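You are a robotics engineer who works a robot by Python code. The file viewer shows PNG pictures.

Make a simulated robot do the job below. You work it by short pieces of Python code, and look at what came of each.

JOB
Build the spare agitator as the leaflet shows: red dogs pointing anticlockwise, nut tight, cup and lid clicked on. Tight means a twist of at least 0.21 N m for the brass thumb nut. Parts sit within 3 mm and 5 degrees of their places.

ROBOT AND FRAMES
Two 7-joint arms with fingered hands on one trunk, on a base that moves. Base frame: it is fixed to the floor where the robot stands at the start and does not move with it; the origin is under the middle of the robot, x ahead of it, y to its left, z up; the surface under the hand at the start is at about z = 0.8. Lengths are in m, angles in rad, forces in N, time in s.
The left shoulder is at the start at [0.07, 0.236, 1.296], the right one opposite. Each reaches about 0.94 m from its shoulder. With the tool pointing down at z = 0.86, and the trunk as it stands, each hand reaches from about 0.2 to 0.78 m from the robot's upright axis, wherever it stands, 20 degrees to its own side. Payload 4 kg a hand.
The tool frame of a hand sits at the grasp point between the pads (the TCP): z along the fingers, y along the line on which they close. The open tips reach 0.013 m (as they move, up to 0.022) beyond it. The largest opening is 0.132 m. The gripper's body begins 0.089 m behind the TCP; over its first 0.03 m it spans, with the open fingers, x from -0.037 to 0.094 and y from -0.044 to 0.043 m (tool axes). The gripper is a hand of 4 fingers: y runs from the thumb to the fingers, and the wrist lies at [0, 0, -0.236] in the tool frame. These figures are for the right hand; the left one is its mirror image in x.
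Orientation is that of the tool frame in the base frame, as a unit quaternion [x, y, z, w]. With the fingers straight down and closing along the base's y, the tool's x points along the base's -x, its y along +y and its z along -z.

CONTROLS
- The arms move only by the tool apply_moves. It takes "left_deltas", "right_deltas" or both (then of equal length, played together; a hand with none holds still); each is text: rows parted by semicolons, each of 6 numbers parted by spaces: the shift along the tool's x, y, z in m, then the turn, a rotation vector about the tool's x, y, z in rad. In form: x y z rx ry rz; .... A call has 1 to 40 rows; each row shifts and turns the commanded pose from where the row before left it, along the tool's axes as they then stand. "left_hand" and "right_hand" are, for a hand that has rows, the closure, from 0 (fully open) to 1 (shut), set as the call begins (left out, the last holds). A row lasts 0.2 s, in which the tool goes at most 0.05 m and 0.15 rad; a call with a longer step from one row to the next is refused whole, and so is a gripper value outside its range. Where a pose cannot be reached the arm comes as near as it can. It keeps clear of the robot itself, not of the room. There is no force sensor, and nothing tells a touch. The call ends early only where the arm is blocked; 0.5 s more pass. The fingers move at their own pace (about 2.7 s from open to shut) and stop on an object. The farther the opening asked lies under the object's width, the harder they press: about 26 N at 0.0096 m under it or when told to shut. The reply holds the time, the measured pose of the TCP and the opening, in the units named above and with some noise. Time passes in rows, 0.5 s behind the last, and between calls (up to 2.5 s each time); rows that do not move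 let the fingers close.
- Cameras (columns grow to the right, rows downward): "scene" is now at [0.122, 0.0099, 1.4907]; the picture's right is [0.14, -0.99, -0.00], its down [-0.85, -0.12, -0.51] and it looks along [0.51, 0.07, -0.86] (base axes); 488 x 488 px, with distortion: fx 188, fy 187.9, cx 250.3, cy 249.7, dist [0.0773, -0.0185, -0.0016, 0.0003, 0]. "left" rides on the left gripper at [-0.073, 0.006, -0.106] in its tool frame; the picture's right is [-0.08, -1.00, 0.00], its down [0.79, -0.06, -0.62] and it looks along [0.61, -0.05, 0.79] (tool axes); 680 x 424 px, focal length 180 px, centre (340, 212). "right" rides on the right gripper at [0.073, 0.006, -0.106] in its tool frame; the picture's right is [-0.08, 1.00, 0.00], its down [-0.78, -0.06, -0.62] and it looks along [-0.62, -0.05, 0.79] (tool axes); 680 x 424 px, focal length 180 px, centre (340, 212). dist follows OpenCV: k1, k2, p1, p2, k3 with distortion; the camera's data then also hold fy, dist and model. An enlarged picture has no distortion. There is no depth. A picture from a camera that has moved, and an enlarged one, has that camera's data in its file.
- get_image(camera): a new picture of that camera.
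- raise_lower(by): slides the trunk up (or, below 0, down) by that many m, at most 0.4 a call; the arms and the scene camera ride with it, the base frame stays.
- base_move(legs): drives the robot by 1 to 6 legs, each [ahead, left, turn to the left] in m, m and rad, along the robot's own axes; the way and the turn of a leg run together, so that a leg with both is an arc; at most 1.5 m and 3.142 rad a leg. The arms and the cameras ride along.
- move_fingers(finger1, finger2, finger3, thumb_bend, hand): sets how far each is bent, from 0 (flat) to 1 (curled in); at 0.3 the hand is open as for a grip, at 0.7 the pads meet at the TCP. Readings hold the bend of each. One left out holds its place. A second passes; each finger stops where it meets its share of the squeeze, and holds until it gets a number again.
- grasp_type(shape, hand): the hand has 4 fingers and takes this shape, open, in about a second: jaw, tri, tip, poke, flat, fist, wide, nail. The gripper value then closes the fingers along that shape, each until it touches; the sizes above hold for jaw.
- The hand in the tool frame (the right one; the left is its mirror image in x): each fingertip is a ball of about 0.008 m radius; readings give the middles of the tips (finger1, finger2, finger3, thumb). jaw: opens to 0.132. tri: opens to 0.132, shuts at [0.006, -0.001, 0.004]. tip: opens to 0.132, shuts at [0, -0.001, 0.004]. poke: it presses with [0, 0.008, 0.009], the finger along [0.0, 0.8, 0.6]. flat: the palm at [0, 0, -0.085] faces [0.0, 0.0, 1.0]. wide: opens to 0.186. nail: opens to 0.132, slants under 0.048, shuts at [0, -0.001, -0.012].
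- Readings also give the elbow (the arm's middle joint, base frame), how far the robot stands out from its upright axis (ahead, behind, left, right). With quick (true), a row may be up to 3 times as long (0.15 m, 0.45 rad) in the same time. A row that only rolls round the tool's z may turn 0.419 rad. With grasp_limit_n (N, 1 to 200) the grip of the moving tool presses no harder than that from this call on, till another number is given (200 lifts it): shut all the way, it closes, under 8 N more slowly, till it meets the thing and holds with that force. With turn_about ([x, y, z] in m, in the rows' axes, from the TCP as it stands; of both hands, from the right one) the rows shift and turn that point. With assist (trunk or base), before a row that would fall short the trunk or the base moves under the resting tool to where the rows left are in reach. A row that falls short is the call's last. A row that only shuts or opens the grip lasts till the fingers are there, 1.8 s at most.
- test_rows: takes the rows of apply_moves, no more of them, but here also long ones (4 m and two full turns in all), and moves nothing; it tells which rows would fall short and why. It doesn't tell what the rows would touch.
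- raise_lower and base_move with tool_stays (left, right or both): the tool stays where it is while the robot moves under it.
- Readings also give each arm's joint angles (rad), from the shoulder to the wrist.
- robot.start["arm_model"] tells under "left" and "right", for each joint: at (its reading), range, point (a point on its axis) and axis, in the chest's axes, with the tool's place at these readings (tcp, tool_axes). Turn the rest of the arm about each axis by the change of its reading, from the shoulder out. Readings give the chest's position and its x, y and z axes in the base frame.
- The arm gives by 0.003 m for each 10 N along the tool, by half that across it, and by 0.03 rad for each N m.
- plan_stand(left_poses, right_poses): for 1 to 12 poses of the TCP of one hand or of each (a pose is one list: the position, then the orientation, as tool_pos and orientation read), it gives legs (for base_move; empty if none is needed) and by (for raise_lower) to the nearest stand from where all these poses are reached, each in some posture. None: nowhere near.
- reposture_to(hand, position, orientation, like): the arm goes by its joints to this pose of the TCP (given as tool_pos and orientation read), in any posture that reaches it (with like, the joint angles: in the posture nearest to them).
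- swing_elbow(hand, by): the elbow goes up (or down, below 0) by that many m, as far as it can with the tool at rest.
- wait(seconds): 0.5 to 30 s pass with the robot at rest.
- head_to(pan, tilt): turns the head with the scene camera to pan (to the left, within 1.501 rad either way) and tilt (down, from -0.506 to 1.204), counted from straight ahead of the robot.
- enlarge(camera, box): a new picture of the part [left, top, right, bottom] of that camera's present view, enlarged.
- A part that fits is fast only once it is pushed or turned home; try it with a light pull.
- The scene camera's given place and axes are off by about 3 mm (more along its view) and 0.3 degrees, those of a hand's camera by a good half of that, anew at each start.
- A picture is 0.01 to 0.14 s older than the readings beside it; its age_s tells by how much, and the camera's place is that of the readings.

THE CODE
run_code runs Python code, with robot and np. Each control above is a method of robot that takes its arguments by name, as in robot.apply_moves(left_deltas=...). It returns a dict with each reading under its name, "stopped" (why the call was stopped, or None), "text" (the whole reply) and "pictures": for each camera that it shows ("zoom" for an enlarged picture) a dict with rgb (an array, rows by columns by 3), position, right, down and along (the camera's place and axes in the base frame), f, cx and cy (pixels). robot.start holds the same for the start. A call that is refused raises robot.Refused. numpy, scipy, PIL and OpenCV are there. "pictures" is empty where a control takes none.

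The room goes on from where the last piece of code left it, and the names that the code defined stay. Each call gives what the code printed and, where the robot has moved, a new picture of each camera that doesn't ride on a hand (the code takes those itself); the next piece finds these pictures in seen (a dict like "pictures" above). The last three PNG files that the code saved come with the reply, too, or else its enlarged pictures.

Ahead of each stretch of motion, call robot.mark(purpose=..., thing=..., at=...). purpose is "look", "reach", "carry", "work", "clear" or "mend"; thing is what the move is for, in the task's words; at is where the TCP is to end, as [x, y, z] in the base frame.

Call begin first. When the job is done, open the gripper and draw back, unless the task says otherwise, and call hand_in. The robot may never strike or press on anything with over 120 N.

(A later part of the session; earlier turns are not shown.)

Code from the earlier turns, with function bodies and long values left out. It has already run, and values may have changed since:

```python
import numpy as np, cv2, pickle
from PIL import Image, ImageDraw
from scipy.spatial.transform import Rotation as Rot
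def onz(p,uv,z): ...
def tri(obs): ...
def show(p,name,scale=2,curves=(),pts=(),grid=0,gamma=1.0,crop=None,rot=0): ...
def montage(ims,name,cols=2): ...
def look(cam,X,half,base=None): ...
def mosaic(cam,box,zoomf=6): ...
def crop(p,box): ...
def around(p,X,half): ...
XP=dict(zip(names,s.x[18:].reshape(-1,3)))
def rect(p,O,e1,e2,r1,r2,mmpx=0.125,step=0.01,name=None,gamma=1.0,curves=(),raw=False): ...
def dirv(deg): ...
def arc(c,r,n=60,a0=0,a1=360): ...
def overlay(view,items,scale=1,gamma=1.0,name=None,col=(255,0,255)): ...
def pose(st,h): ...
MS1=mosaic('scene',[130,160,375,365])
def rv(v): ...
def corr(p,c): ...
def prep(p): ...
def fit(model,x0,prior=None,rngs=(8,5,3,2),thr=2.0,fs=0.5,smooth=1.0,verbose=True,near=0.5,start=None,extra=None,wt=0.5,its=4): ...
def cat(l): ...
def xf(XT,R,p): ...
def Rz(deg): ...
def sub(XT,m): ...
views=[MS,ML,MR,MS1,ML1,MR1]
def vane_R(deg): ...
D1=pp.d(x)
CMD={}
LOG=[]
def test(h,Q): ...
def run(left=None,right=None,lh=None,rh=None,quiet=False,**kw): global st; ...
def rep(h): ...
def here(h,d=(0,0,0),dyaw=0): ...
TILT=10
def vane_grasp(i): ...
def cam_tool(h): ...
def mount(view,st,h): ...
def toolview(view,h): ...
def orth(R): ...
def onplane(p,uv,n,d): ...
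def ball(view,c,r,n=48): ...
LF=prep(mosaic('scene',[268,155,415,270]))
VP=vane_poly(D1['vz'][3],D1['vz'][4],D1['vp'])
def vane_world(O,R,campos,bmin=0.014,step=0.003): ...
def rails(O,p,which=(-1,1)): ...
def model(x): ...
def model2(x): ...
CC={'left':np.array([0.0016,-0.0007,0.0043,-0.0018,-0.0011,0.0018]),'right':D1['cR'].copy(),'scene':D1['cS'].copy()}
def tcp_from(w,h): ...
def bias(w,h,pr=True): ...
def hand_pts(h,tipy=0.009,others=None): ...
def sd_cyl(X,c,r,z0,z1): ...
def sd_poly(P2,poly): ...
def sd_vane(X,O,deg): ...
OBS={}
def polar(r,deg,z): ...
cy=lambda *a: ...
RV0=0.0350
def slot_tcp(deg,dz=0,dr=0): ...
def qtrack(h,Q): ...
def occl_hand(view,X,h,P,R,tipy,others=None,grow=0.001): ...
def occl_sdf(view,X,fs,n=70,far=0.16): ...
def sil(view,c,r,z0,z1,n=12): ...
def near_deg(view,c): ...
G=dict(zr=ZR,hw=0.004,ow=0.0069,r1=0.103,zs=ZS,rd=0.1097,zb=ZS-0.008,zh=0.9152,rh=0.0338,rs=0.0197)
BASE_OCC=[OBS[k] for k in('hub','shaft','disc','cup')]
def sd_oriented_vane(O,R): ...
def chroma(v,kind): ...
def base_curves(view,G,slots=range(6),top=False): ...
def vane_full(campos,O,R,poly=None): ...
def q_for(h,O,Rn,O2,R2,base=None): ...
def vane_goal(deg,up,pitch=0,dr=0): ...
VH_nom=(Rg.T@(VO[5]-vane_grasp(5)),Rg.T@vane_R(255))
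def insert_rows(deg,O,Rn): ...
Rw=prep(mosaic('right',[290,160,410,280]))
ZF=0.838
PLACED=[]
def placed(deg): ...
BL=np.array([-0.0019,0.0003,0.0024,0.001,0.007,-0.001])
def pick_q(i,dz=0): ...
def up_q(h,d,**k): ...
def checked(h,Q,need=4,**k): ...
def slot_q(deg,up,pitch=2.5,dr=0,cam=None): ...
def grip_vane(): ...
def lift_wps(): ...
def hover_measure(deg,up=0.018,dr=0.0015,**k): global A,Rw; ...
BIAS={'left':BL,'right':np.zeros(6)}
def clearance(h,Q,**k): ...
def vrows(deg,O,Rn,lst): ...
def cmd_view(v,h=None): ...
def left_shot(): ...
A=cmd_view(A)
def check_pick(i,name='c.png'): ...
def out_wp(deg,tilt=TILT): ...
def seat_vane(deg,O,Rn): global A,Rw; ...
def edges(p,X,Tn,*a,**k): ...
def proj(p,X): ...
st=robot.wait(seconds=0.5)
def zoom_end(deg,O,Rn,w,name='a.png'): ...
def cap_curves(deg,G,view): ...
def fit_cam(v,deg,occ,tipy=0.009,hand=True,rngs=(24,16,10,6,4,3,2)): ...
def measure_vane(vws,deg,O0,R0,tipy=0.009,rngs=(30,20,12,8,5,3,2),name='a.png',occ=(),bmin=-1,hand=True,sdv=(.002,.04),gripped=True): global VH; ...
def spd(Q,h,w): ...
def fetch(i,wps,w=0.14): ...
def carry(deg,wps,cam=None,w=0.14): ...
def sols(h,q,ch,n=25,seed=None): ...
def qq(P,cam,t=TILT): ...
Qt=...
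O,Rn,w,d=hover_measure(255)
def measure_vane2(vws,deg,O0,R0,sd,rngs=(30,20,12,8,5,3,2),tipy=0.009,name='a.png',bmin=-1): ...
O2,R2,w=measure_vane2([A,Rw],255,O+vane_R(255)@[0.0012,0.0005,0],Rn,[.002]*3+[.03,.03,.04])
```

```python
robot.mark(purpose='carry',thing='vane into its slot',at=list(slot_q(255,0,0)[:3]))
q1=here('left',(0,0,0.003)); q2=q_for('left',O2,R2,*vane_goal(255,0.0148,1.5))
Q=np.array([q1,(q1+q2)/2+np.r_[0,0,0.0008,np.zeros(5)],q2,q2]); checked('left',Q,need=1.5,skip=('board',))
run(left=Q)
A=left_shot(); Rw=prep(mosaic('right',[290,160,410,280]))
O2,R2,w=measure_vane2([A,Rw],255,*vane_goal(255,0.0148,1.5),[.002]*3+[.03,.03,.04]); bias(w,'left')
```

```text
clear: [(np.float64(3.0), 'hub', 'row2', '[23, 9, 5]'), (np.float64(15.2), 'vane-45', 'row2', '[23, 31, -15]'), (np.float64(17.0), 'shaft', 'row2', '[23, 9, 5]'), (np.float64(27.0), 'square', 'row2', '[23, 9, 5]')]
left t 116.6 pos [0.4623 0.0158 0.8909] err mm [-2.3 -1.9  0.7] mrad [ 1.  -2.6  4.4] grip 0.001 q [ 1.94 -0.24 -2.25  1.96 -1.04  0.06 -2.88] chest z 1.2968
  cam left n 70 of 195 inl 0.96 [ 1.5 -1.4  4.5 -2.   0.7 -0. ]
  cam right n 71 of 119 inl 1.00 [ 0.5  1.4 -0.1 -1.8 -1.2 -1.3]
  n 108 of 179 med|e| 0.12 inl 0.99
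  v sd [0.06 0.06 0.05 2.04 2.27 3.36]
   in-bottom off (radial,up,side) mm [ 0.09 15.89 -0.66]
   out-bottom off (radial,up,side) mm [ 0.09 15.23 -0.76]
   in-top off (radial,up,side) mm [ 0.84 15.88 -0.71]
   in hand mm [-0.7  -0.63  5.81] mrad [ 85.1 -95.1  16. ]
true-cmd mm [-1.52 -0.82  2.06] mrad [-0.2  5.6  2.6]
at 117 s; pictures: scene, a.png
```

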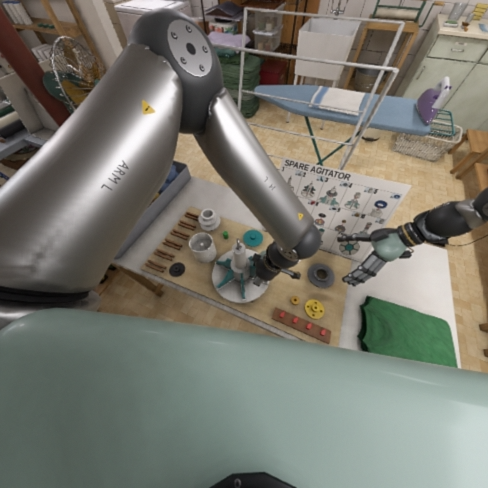

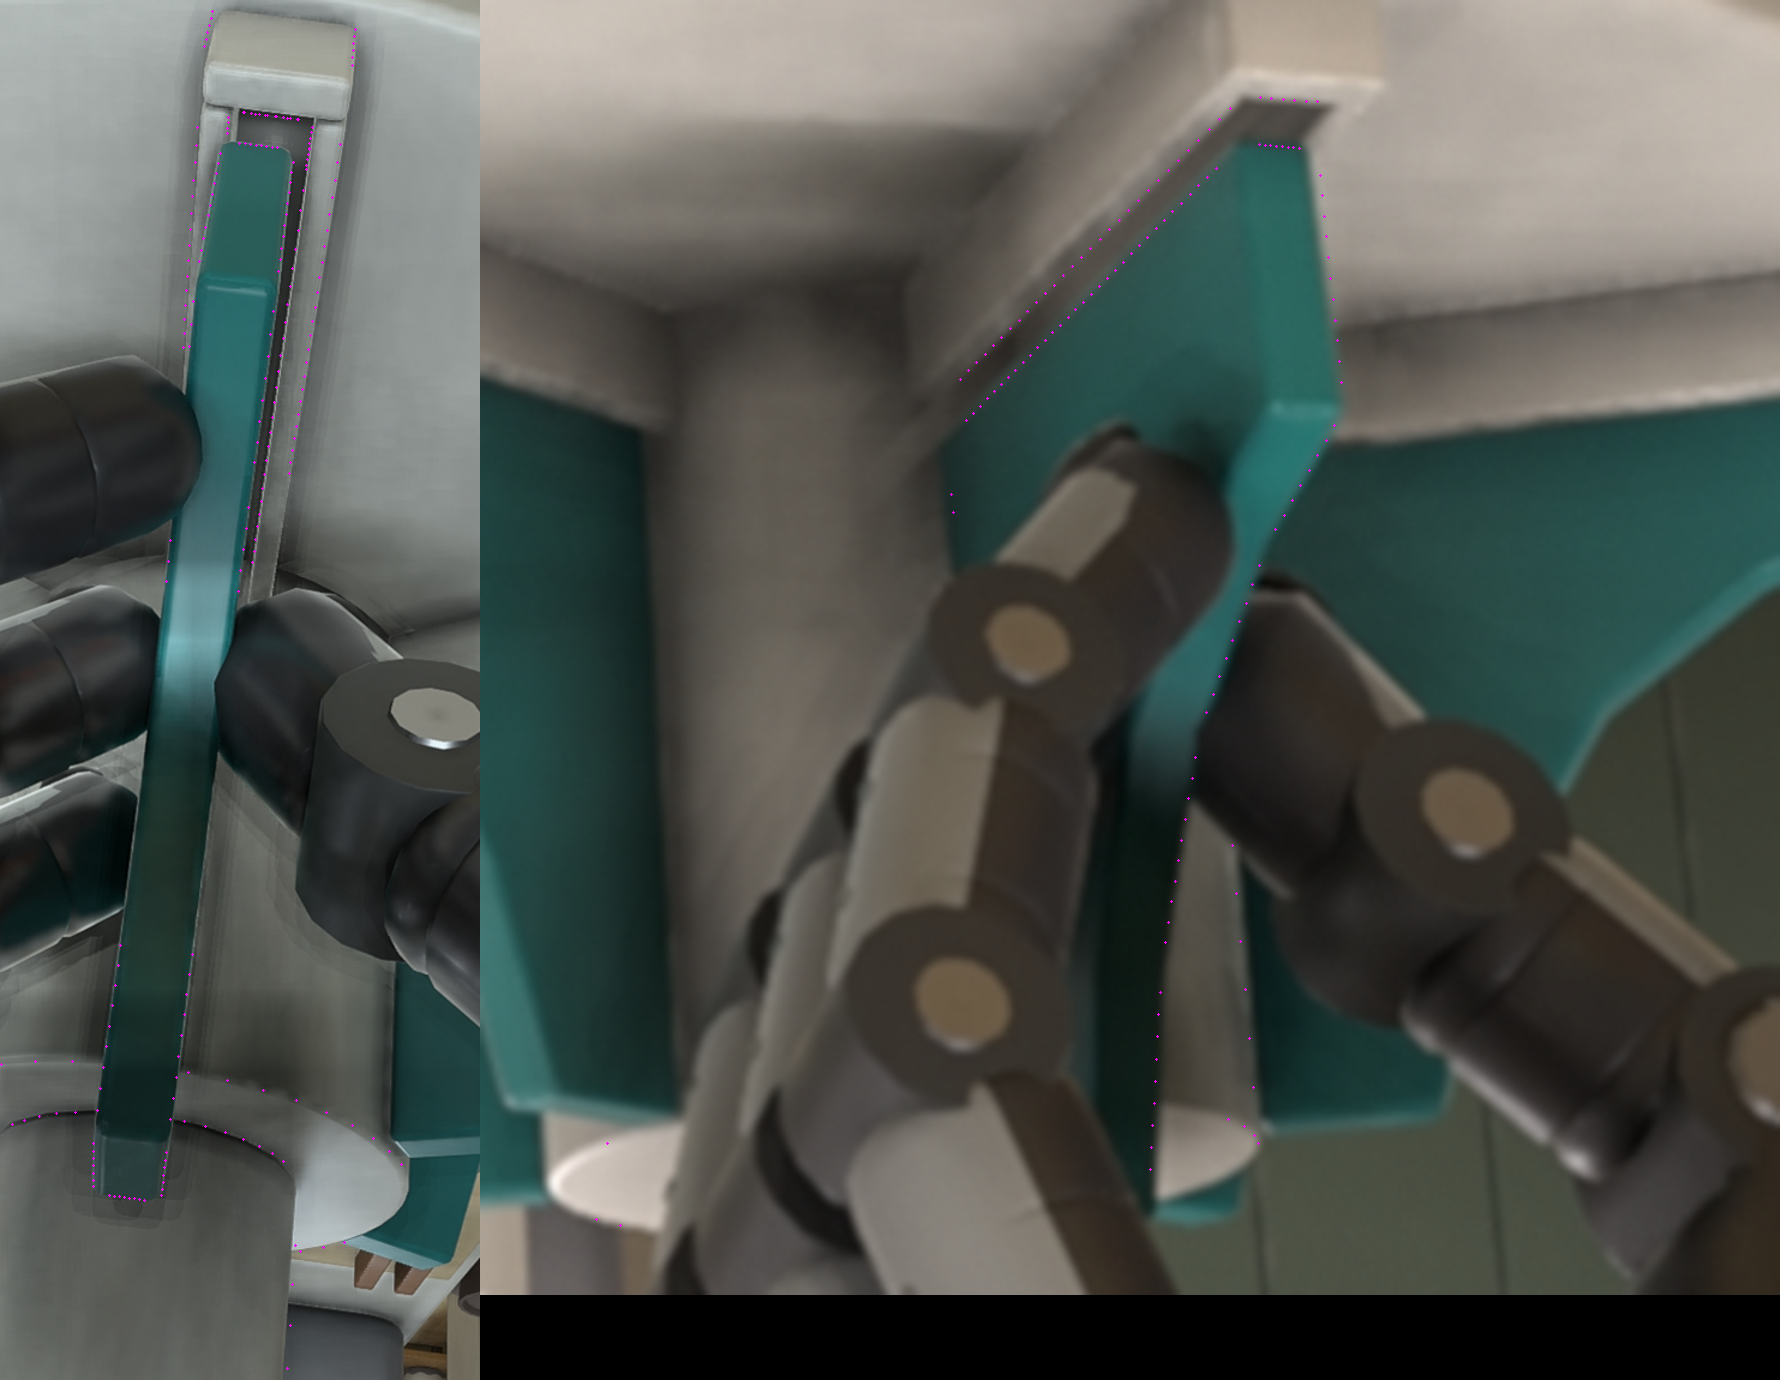

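```python
run(left=vrows(255,O2,R2,((0.0142,1.0),(0.013,1.0),(0.011,1.0),(0.008,1.0))))
A=left_shot(); Rw=prep(mosaic('right',[290,160,410,280]))
O2,R2,w=measure_vane2([A,Rw],255,*vane_goal(255,0.008,1.0),[.002]*3+[.03,.03,.02],bmin=0.006); bias(w,'left')
if (O2+R2@[0.067,0,0])[2]-ZF<0.0098 and O2[2]-ZF<0.011:
    run(left=vrows(255,O2,R2,((0.005,0.6),(0.002,0.2),(0,0),(-0.0008,0))))
    A=left_shot(); Rw=prep(mosaic('right',[290,160,410,280]))
    O2,R2,w=measure_vane2([A,Rw],255,*vane_goal(255,0.0,0),[.002]*3+[.03,.03,.02],bmin=0.014); bias(w,'left')
```

```text
left t 117.9 pos [0.4608 0.016  0.8856] err mm [-3.  -1.7  2.3] mrad [1.5 3.3 5.4] grip 0.001 q [ 1.88 -0.22 -2.22  1.94 -1.1   0.03 -2.9 ] chest z 1.2954
  cam left n 44 of 147 inl 0.98 [ 2.2 -1.4  4.6 -1.6 -0.5  1. ]
  cam right n 48 of 86 inl 0.96 [ 0.5  1.6 -0.5 -2.  -1.2 -2.8]
  n 80 of 120 med|e| 0.11 inl 1.00
  v sd [0.22 0.1  0.03 1.09 1.   5.41]
   in-bottom off (radial,up,side) mm [-1.21  8.57  0.19]
   out-bottom off (radial,up,side) mm [-1.23  7.35  0.76]
   in-top off (radial,up,side) mm [0.17 8.56 0.06]
   in hand mm [ 0.31 -0.57  6.55] mrad [ 85.2 -94.4  23.2]
true-cmd mm [-2.   -0.67  1.85] mrad [-0.4  5.7  0.9]
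left t 118.9 pos [0.4619 0.0151 0.8766] err mm [-2.2 -2.   2.1] mrad [ 3.3 -0.1  4.3] grip 0.0011 q [ 1.86 -0.21 -2.23  1.94 -1.09  0.   -2.9 ] chest z 1.2955
  cam left n 83 of 137 inl 0.94 [ 1.7 -0.3  4.4 -2.4  2.   0.2]
  cam right n 44 of 87 inl 1.00 [ 0.3  1.5 -0.8 -2.  -1.3 -2.9]
  n 64 of 106 med|e| 0.16 inl 1.00
  v sd [0.27 0.16 0.12 5.14 5.17 7.56]
   in-bottom off (radial,up,side) mm [ 0.17  0.53 -0.05]
   out-bottom off (radial,up,side) mm [ 0.17  0.65 -0.06]
   in-top off (radial,up,side) mm [ 0.04  0.53 -0.16]
   in hand mm [-0.23 -0.49  6.06] mrad [ 85.1 -96.7  25.7]
true-cmd mm [-1.8  -0.16  2.92] mrad [0.3 6.6 3.5]
at 119 s; pictures: scene, a.png
```

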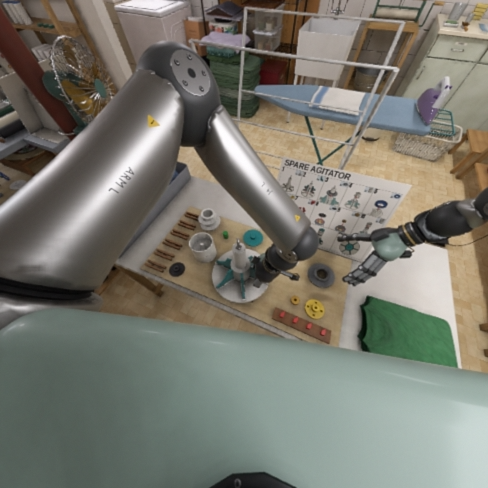

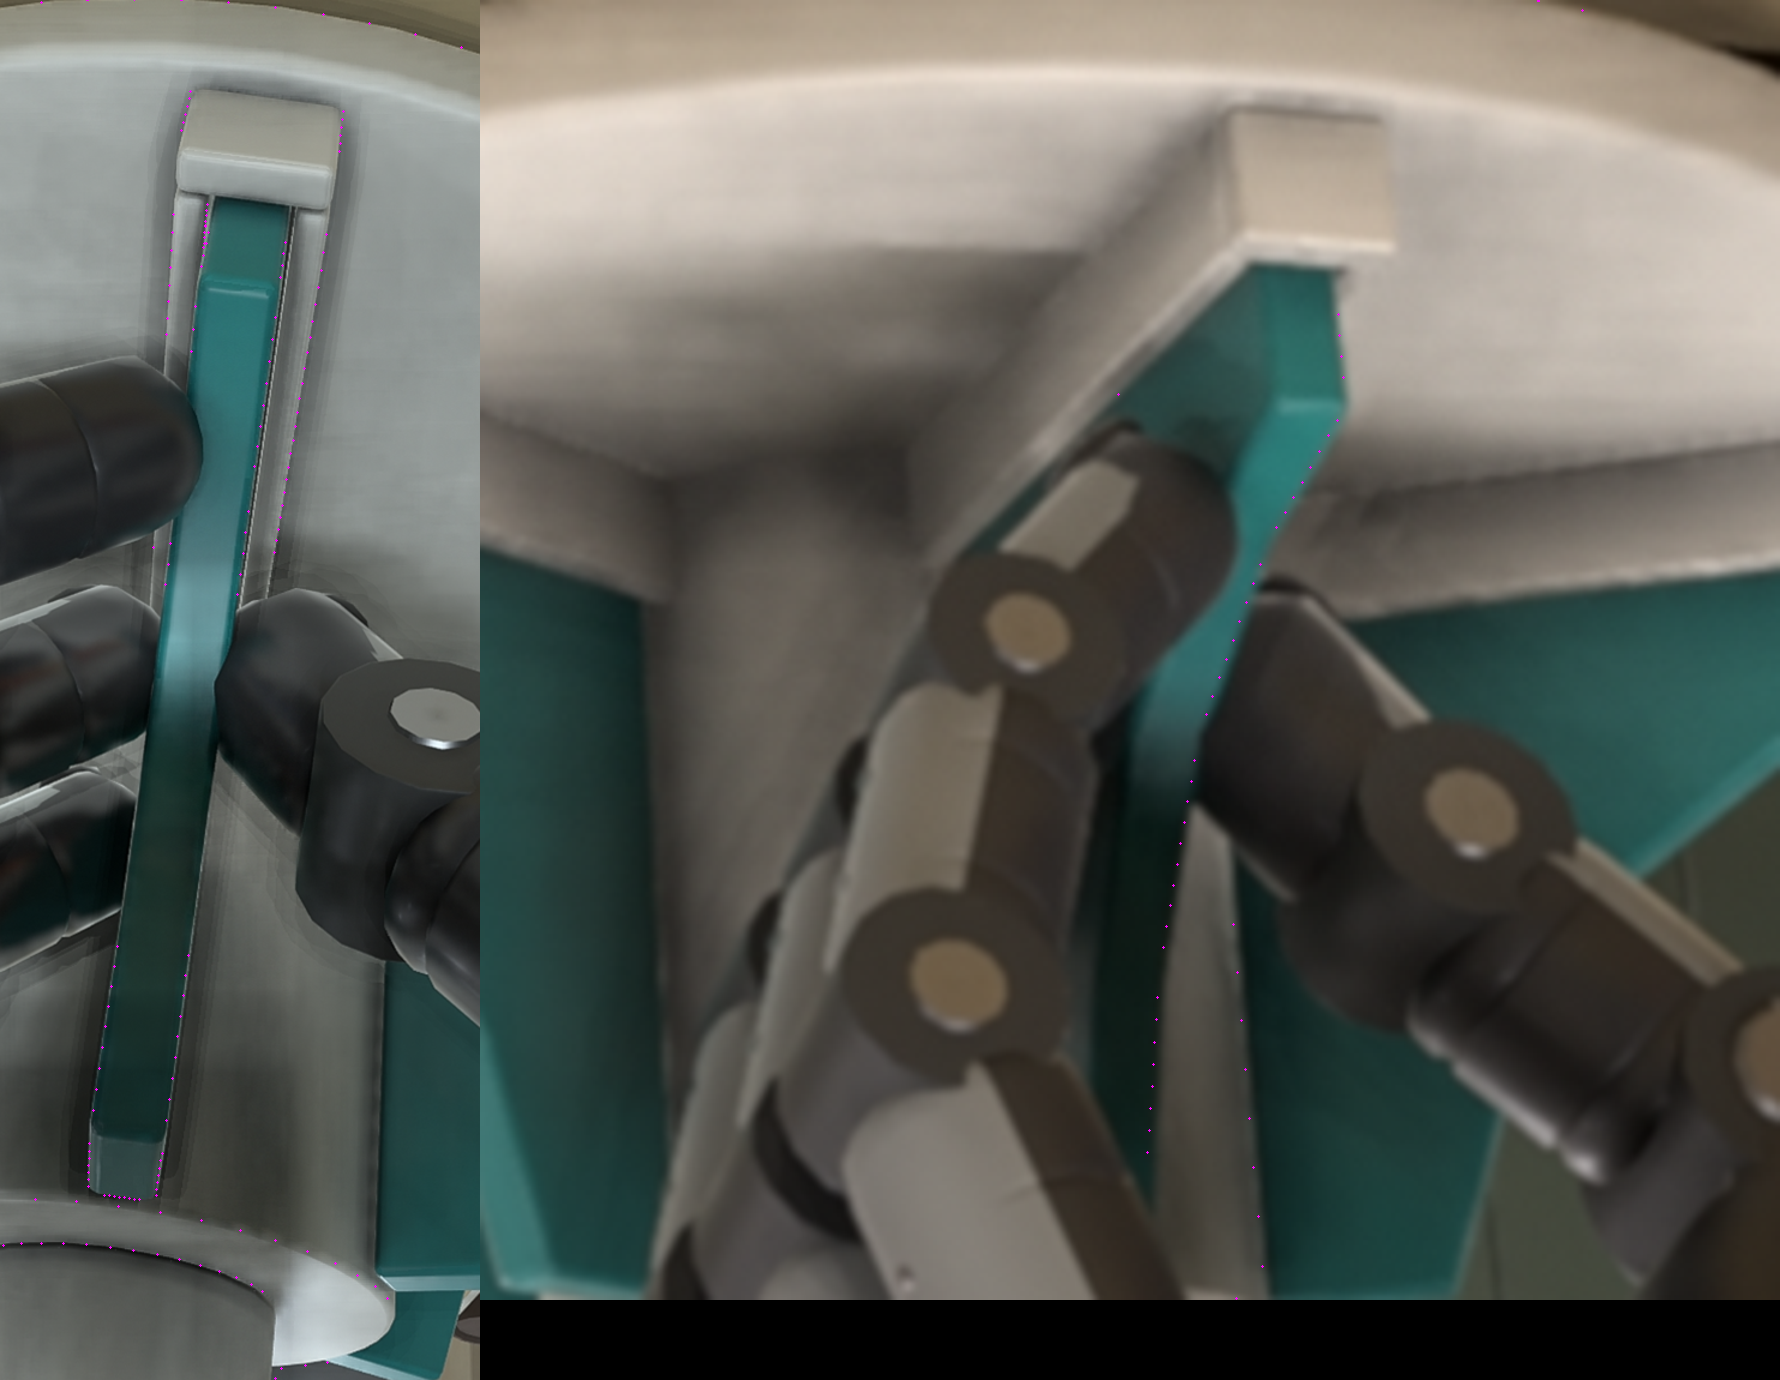

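```python
placed(255)
Wv=[corr(m,D1['c'+'SLR'[i%3]]+D1['n%d'%i]) for i,m in enumerate(views)]
def modelA(x): return [(Wv[i],cat([arc([x[0],x[1],x[2]],x[3],50),arc([x[0],x[1],x[2]],x[4],50)])) for i in(0,3,4)]
xa=fit(modelA,[0.7015,0.2572,0.8965,0.028,0.0205],[.003,.003,.003,.001,.001],rngs=(10,6,4,2)); print(xa)
AUG=xa
def helix(c,r,a0,z0,pitch,turns,n=120):
    t=np.linspace(0.005,turns,n); a=np.radians(a0)-2*np.pi*t
    return np.stack([c[0]+r*np.cos(a),c[1]+r*np.sin(a),z0-pitch*t],1),np.stack([np.sin(a),-np.cos(a),-pitch/(2*np.pi*r)+0*a],1)
e=tri([(Wv[4],np.array([642,245])/.75),(Wv[3],np.array([610,425])/1.2)]); print(e,np.degrees(np.arctan2(*(e[0]-xa[:3])[[1,0]])),np.linalg.norm((e[0]-xa[:3])[:2]))
a0=np.degrees(np.arctan2(*(e[0]-xa[:3])[[1,0]]))
ims=[]
for v in(Wv[3],Wv[4],corr(Rw,CC['right'])):
    q=around(v,[xa[0],xa[1],0.86],0.065)
    if min(q['rgb'].shape[:2])>5: ims.append(overlay(q,[helix(xa,0.043,a0,e[0][2],0.044,1.5),arc(xa[:3],xa[3]),arc(xa[:3],xa[4])],640/max(q['rgb'].shape[:2])))
montage(ims,'a.png',3)
# leaflet plane
LS=corr(LF,CC['scene']); TL,BLc=XP['leafTL'],XP['leafBL']; e2=(TL-BLc)/np.linalg.norm(TL-BLc); e1=dirv(255)
rect(LS,BLc,e1,e2,(0.23,0.41),(0.15,0.26),0.1,1,name='b.png')
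rect(LS,BLc,e1,e2,(0.0,0.17),(0.08,0.26),0.12,1,name='c.png');
print(onz(corr(MS1,CC['scene']),np.array([1675,962])/1.2,0.83),onz(corr(MS1,CC['scene']),np.array([1600,1250])/1.2,0.82))
```

```text
n 271 of 300 med|e| 0.09 inl 0.99
[0.7017 0.2577 0.8957 0.0289 0.0205]
(array([0.6817, 0.2184, 0.8852]), [3.942663863900839e-05, 3.9426638639004925e-05]) -116.99445780981776 0.04413682502661957
[ 0.462  -0.3675  0.83  ] [ 0.323  -0.3166  0.82  ]
at 119 s; pictures: a.png, b.png, c.png
```

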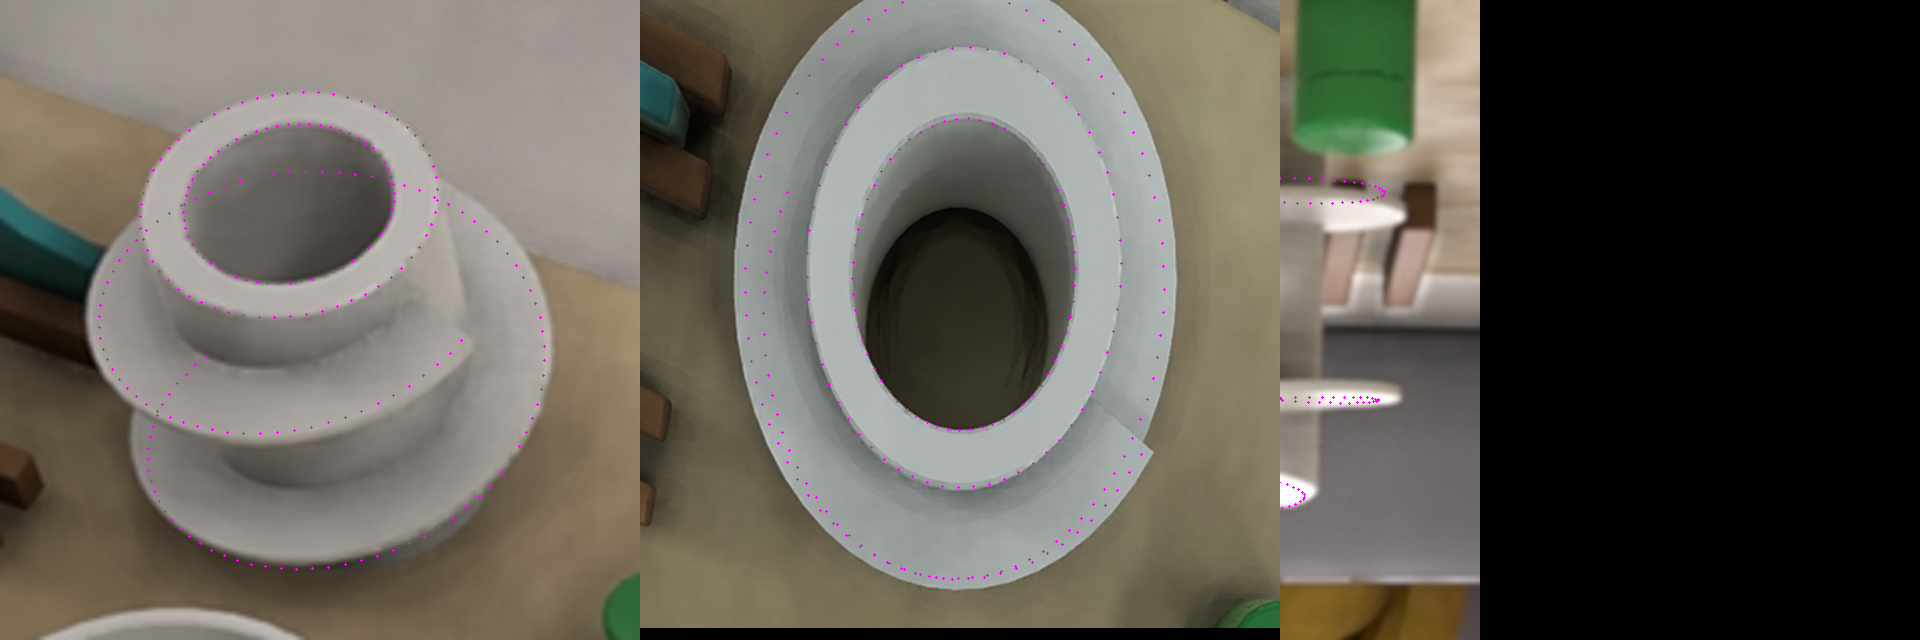

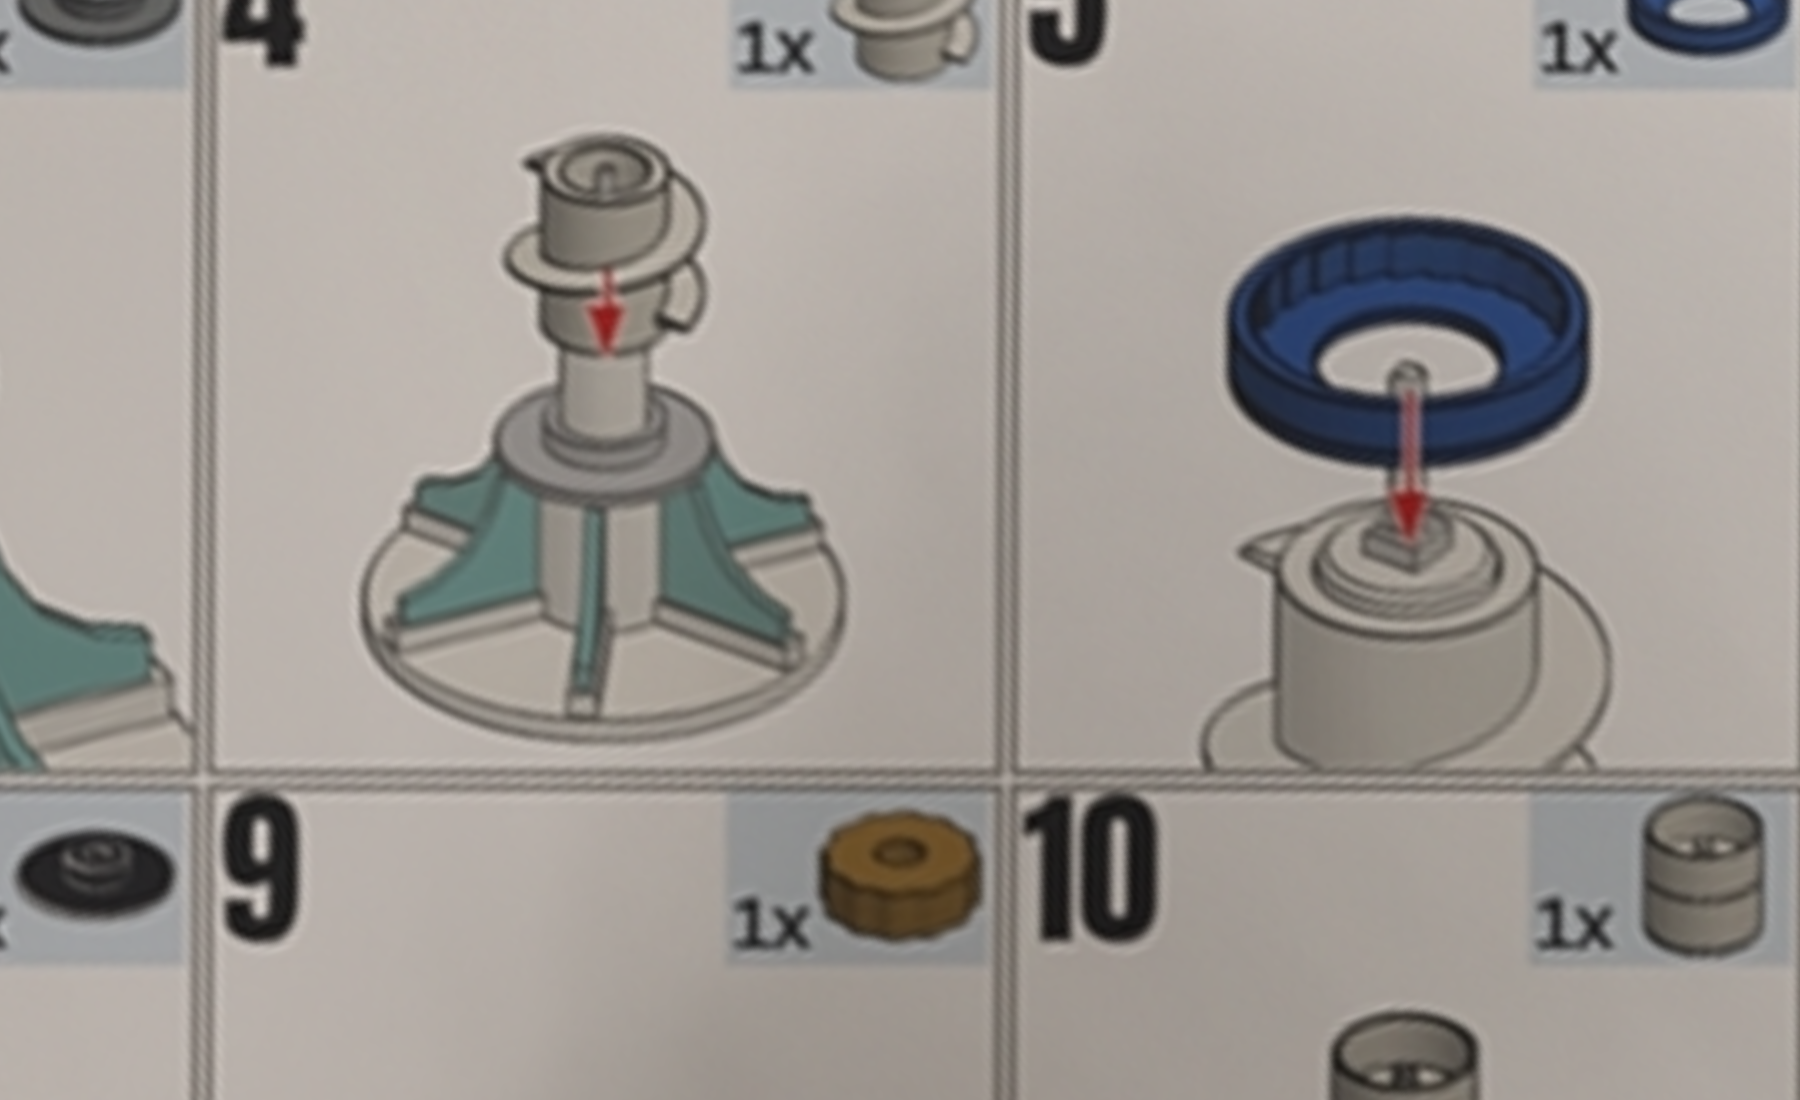

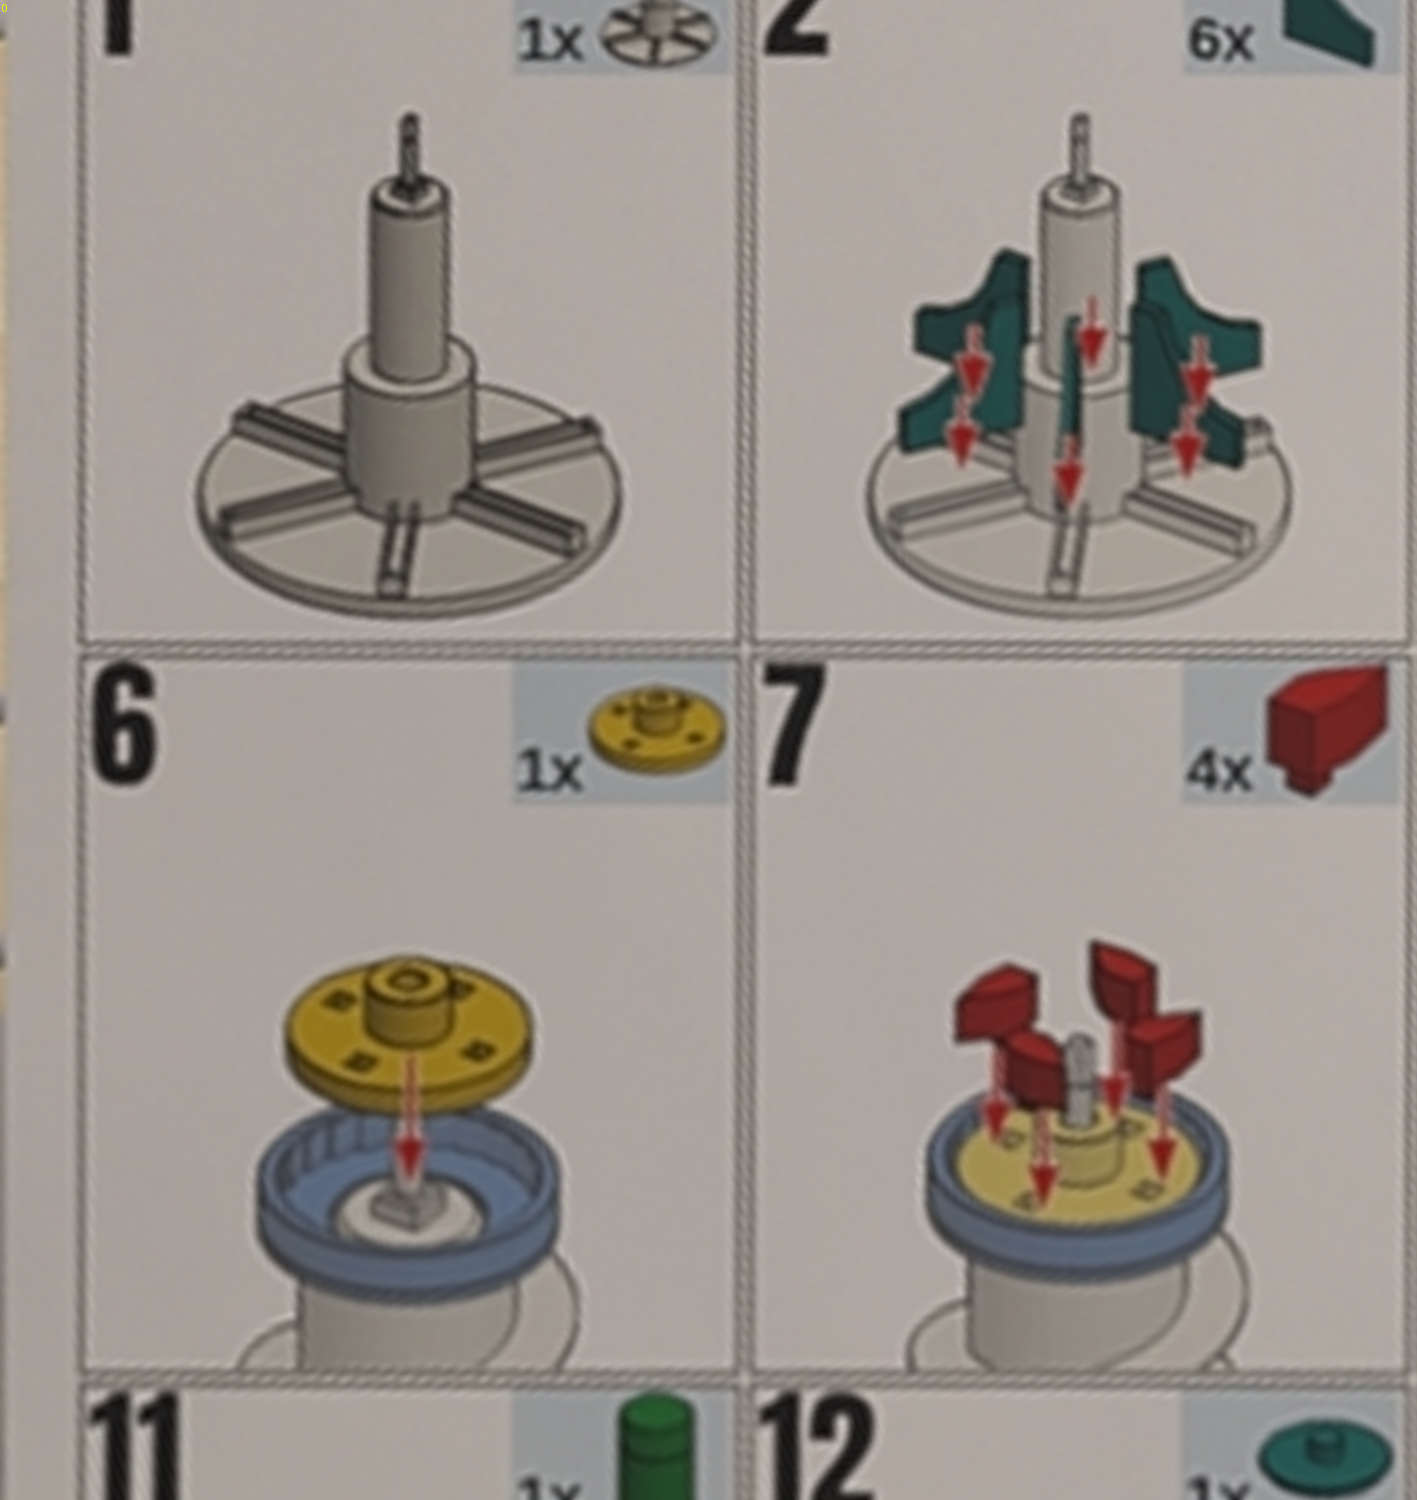

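```python
OBS['auger']=cy(AUG,0.029,0.8,0.8957); 
def sd_flight(c,a0,z0):
    H=helix(c,0.037,a0,z0-0.002,0.041,1.5,150)[0]
    return lambda X:np.sqrt(((X[:,None]-H[None])**2).sum(2).min(1))-0.0085 if len(X)<3000 else np.concatenate([sd_flight(c,a0,z0)(X[i:i+2000]) for i in range(0,len(X),2000)])
def sd_flight(c,a0,z0):
    def f(X):
        d=X[:,:2]-np.asarray(c)[:2]; r=np.linalg.norm(d,axis=1); t=((a0-np.degrees(np.arctan2(d[:,1],d[:,0])))%360)/360; out=np.full(len(X),9.)
        for k in(-1,0,1,2):
            tt=(t+k).clip(0,1.5); out=np.minimum(out,np.sqrt(np.maximum(r-0.045,0)**2+np.maximum(abs(X[:,2]-(z0-0.001-0.041*tt))-0.002,0)**2+((t+k-tt)*2*np.pi*np.minimum(r,0.045))**2))
        return out
    return f
OBS['flight']=sd_flight(AUG,243,0.8852)
OBS['board']=lambda X:X[:,2]-0.8127
def sd_box(X,c,yaw,half):
    d=abs((X-np.asarray(c))@Rz(yaw))-half; return np.minimum(d.max(1),0)+np.linalg.norm(np.maximum(d,0),axis=1)
OBS['shirt']=lambda X:sd_box(X,[0.335,-0.49,0.80],-15,np.array([0.12,0.15,0.045]))
OBS['holder']=lambda X:sd_box(X,[0.332,-0.141,0.81],-15,np.array([0.02,0.096,0.012]))
nl=np.cross(e1,e2); nl*=np.sign(-nl[0]); print(nl)
OBS['leaflet']=lambda X:np.where((X-BLc)@e1>-0.01,np.maximum((X-BLc)@nl,(X-BLc)@e2-0.305),np.hypot((X-BLc)@nl,(X-BLc)@e1))
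Rm=prep(mosaic('right',[190,20,530,300])); show(Rm,'a.png',0.8,grid=100); print(st['right_fingertips'])
print(np.mean([l[1]['right_tool_pos'] for l in LOG],0)-CMD['right'][0],np.std([l[1]['right_tool_pos'] for l in LOG],0))
```

```text
[-0.8315  0.2228  0.5089]
[[0.0227, 0.0741, 0.0048], [-0.0003, 0.0742, 0.0045], [-0.023, 0.0741, 0.0049], [0.0005, -0.0749, 0.0039]]
[-0.0021 -0.0004  0.0004] [0.0005 0.0004 0.0004]
at 119 s; pictures: a.png
```

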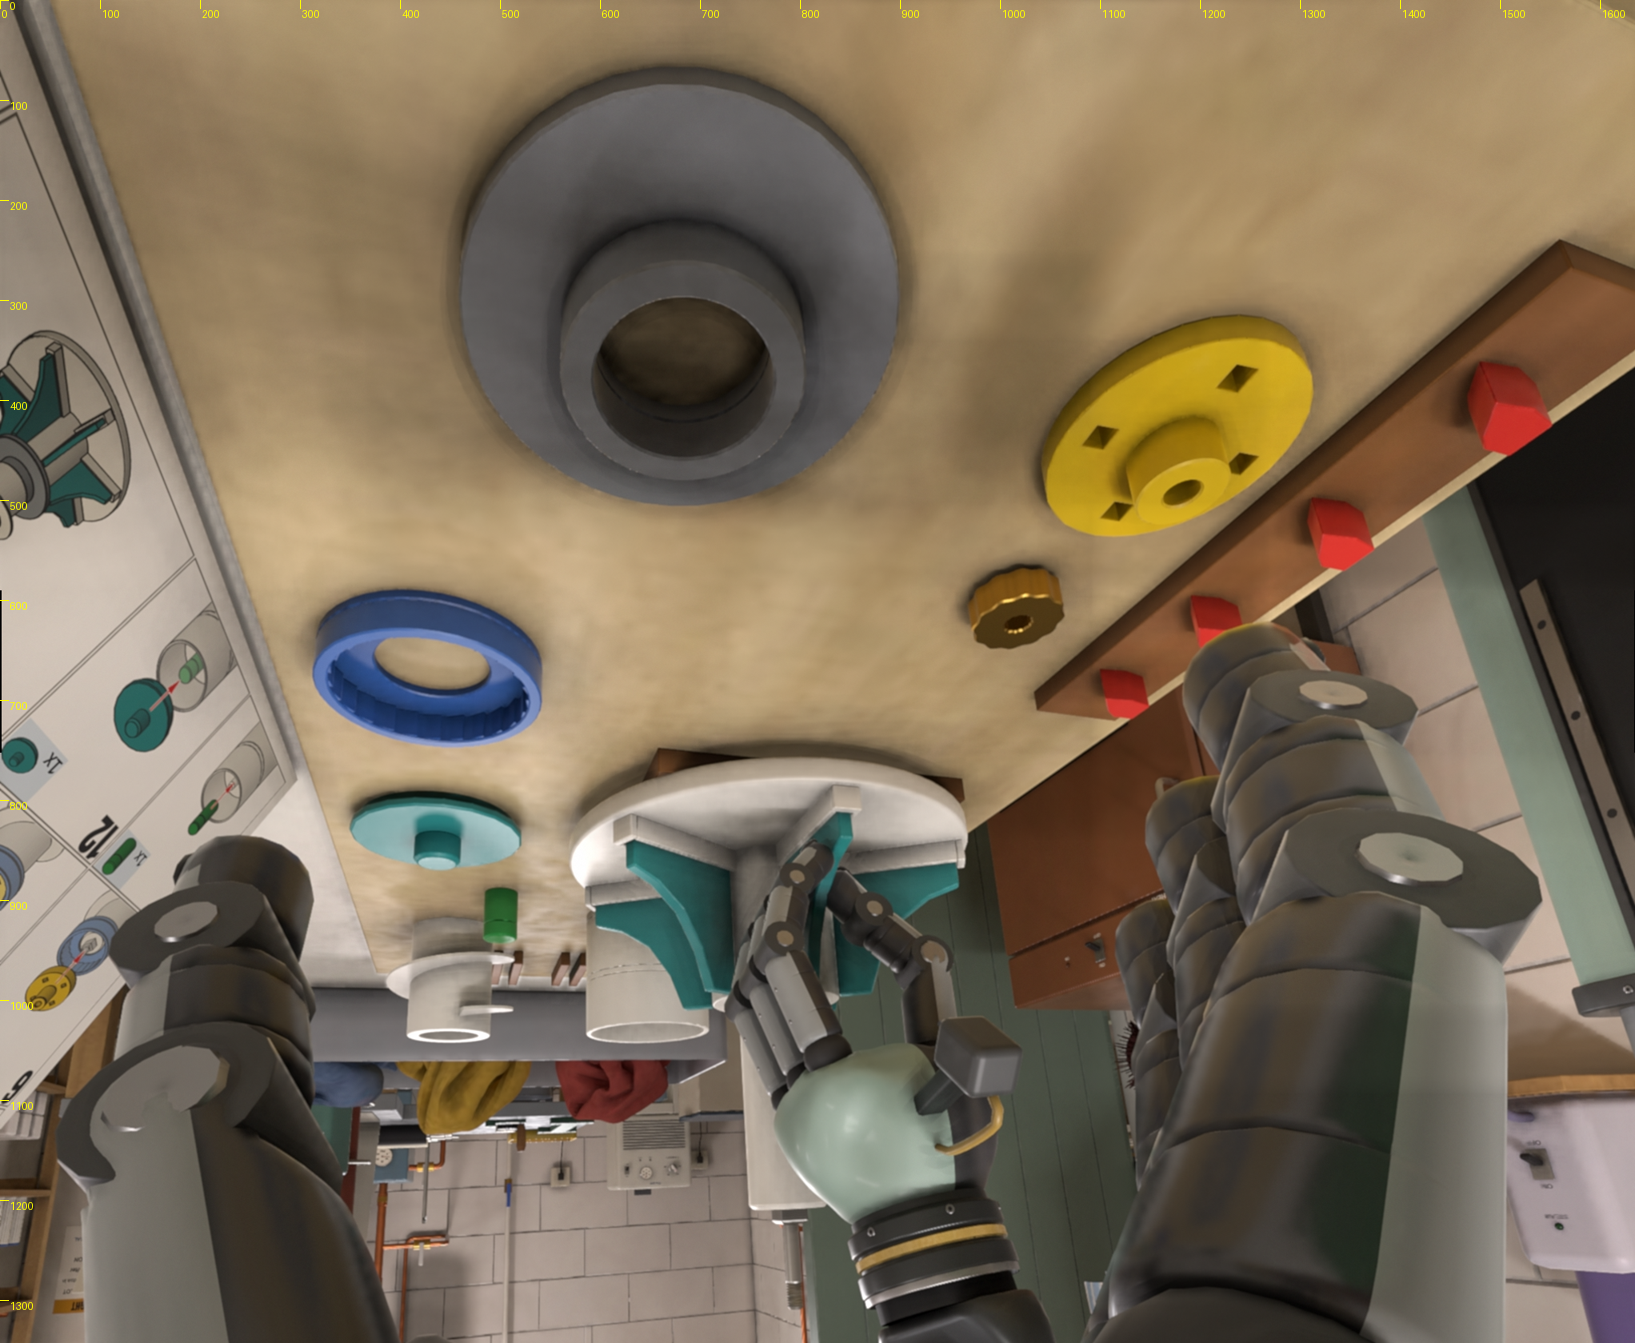

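```python
BIAS['right']=np.array([-0.0021,-0.0004,0.0015,0.001,0.004,0.0])
Rc=cmd_view(Rm); CC['right']=np.array([0.0008,0.0013,-0.0005,-0.0015,-0.0005,-0.002])
def rings_of(k): v=D1[k]; return cat([arc([v[0],v[1],z],r,72 if r>0.01 else 24) for r,z in v[2:].reshape(-1,2)])
w0=corr(Rc,CC['right']); XT=base_curves(w0,G); XT=sub(XT,(XT[0][:,2]<0.84)&~occl_sdf(w0,XT[0],BASE_OCC+[OBS['vane%d'%a] for a in PLACED]))
XT=cat([XT]+[rings_of(k) for k in('grey','blue','cam','nut','lid')])
x=fit(lambda x:[(corr(Rc,x),XT)],CC['right'],[.002]*3+[.004]*3,rngs=(14,8,5,3,2)); print(x*1000,fit.sd*1000)
Rmw=corr(Rc,x); overlay(Rmw,[XT],0.7,name='a.png')
Rt_=toolview(Rm,'right'); tips=np.array([[0.023,0.0741,0.005],[0,0.0741,0.005],[-0.023,0.0741,0.005],[0,-0.0755,0.004]])
def tipmodel(vt,tips,h,minin=0.002):
    keep=[((ball(vt,t,0.008,60)[0]-t)[:,1]*(-1 if t[1]>0 else 1)>minin) for t in tips]
    return cat([sub(ball(vt,t,0.0078 if t[1]>0 else 0.0093,60),k) for t,k in zip(tips,keep)])
TX=tipmodel(Rt_,tips,'right')
x2=fit(lambda x:[(corr(Rt_,x),TX)],CC['right'],[.0015]*3+[.0012]*3,rngs=(20,12,8,5,3)); print(x2*1000,fit.sd*1000)
overlay(crop(corr(Rt_,x2),[100,700,1800,1300]),[TX],1,name='b.png')
bias(Rmw,'right')
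```

```text
n 297 of 603 med|e| 0.19 inl 0.95
[-0.4525 -0.0753 -1.0389 -1.05    4.3794 -4.5676] [0.1282 0.1369 0.0586 0.4451 0.3771 0.324 ]
  n 42 of 100 med|e| 0.39 inl 0.88
[ 1.0565 -1.1489 -2.1263 -1.4685 -0.2561 -2.0578] [0.1982 0.1727 0.1157 1.1228 1.0894 1.0134]
true-cmd mm [-1.49 -1.32  0.26] mrad [0.8 3.  5.4]
at 119 s; pictures: a.png, b.png
```

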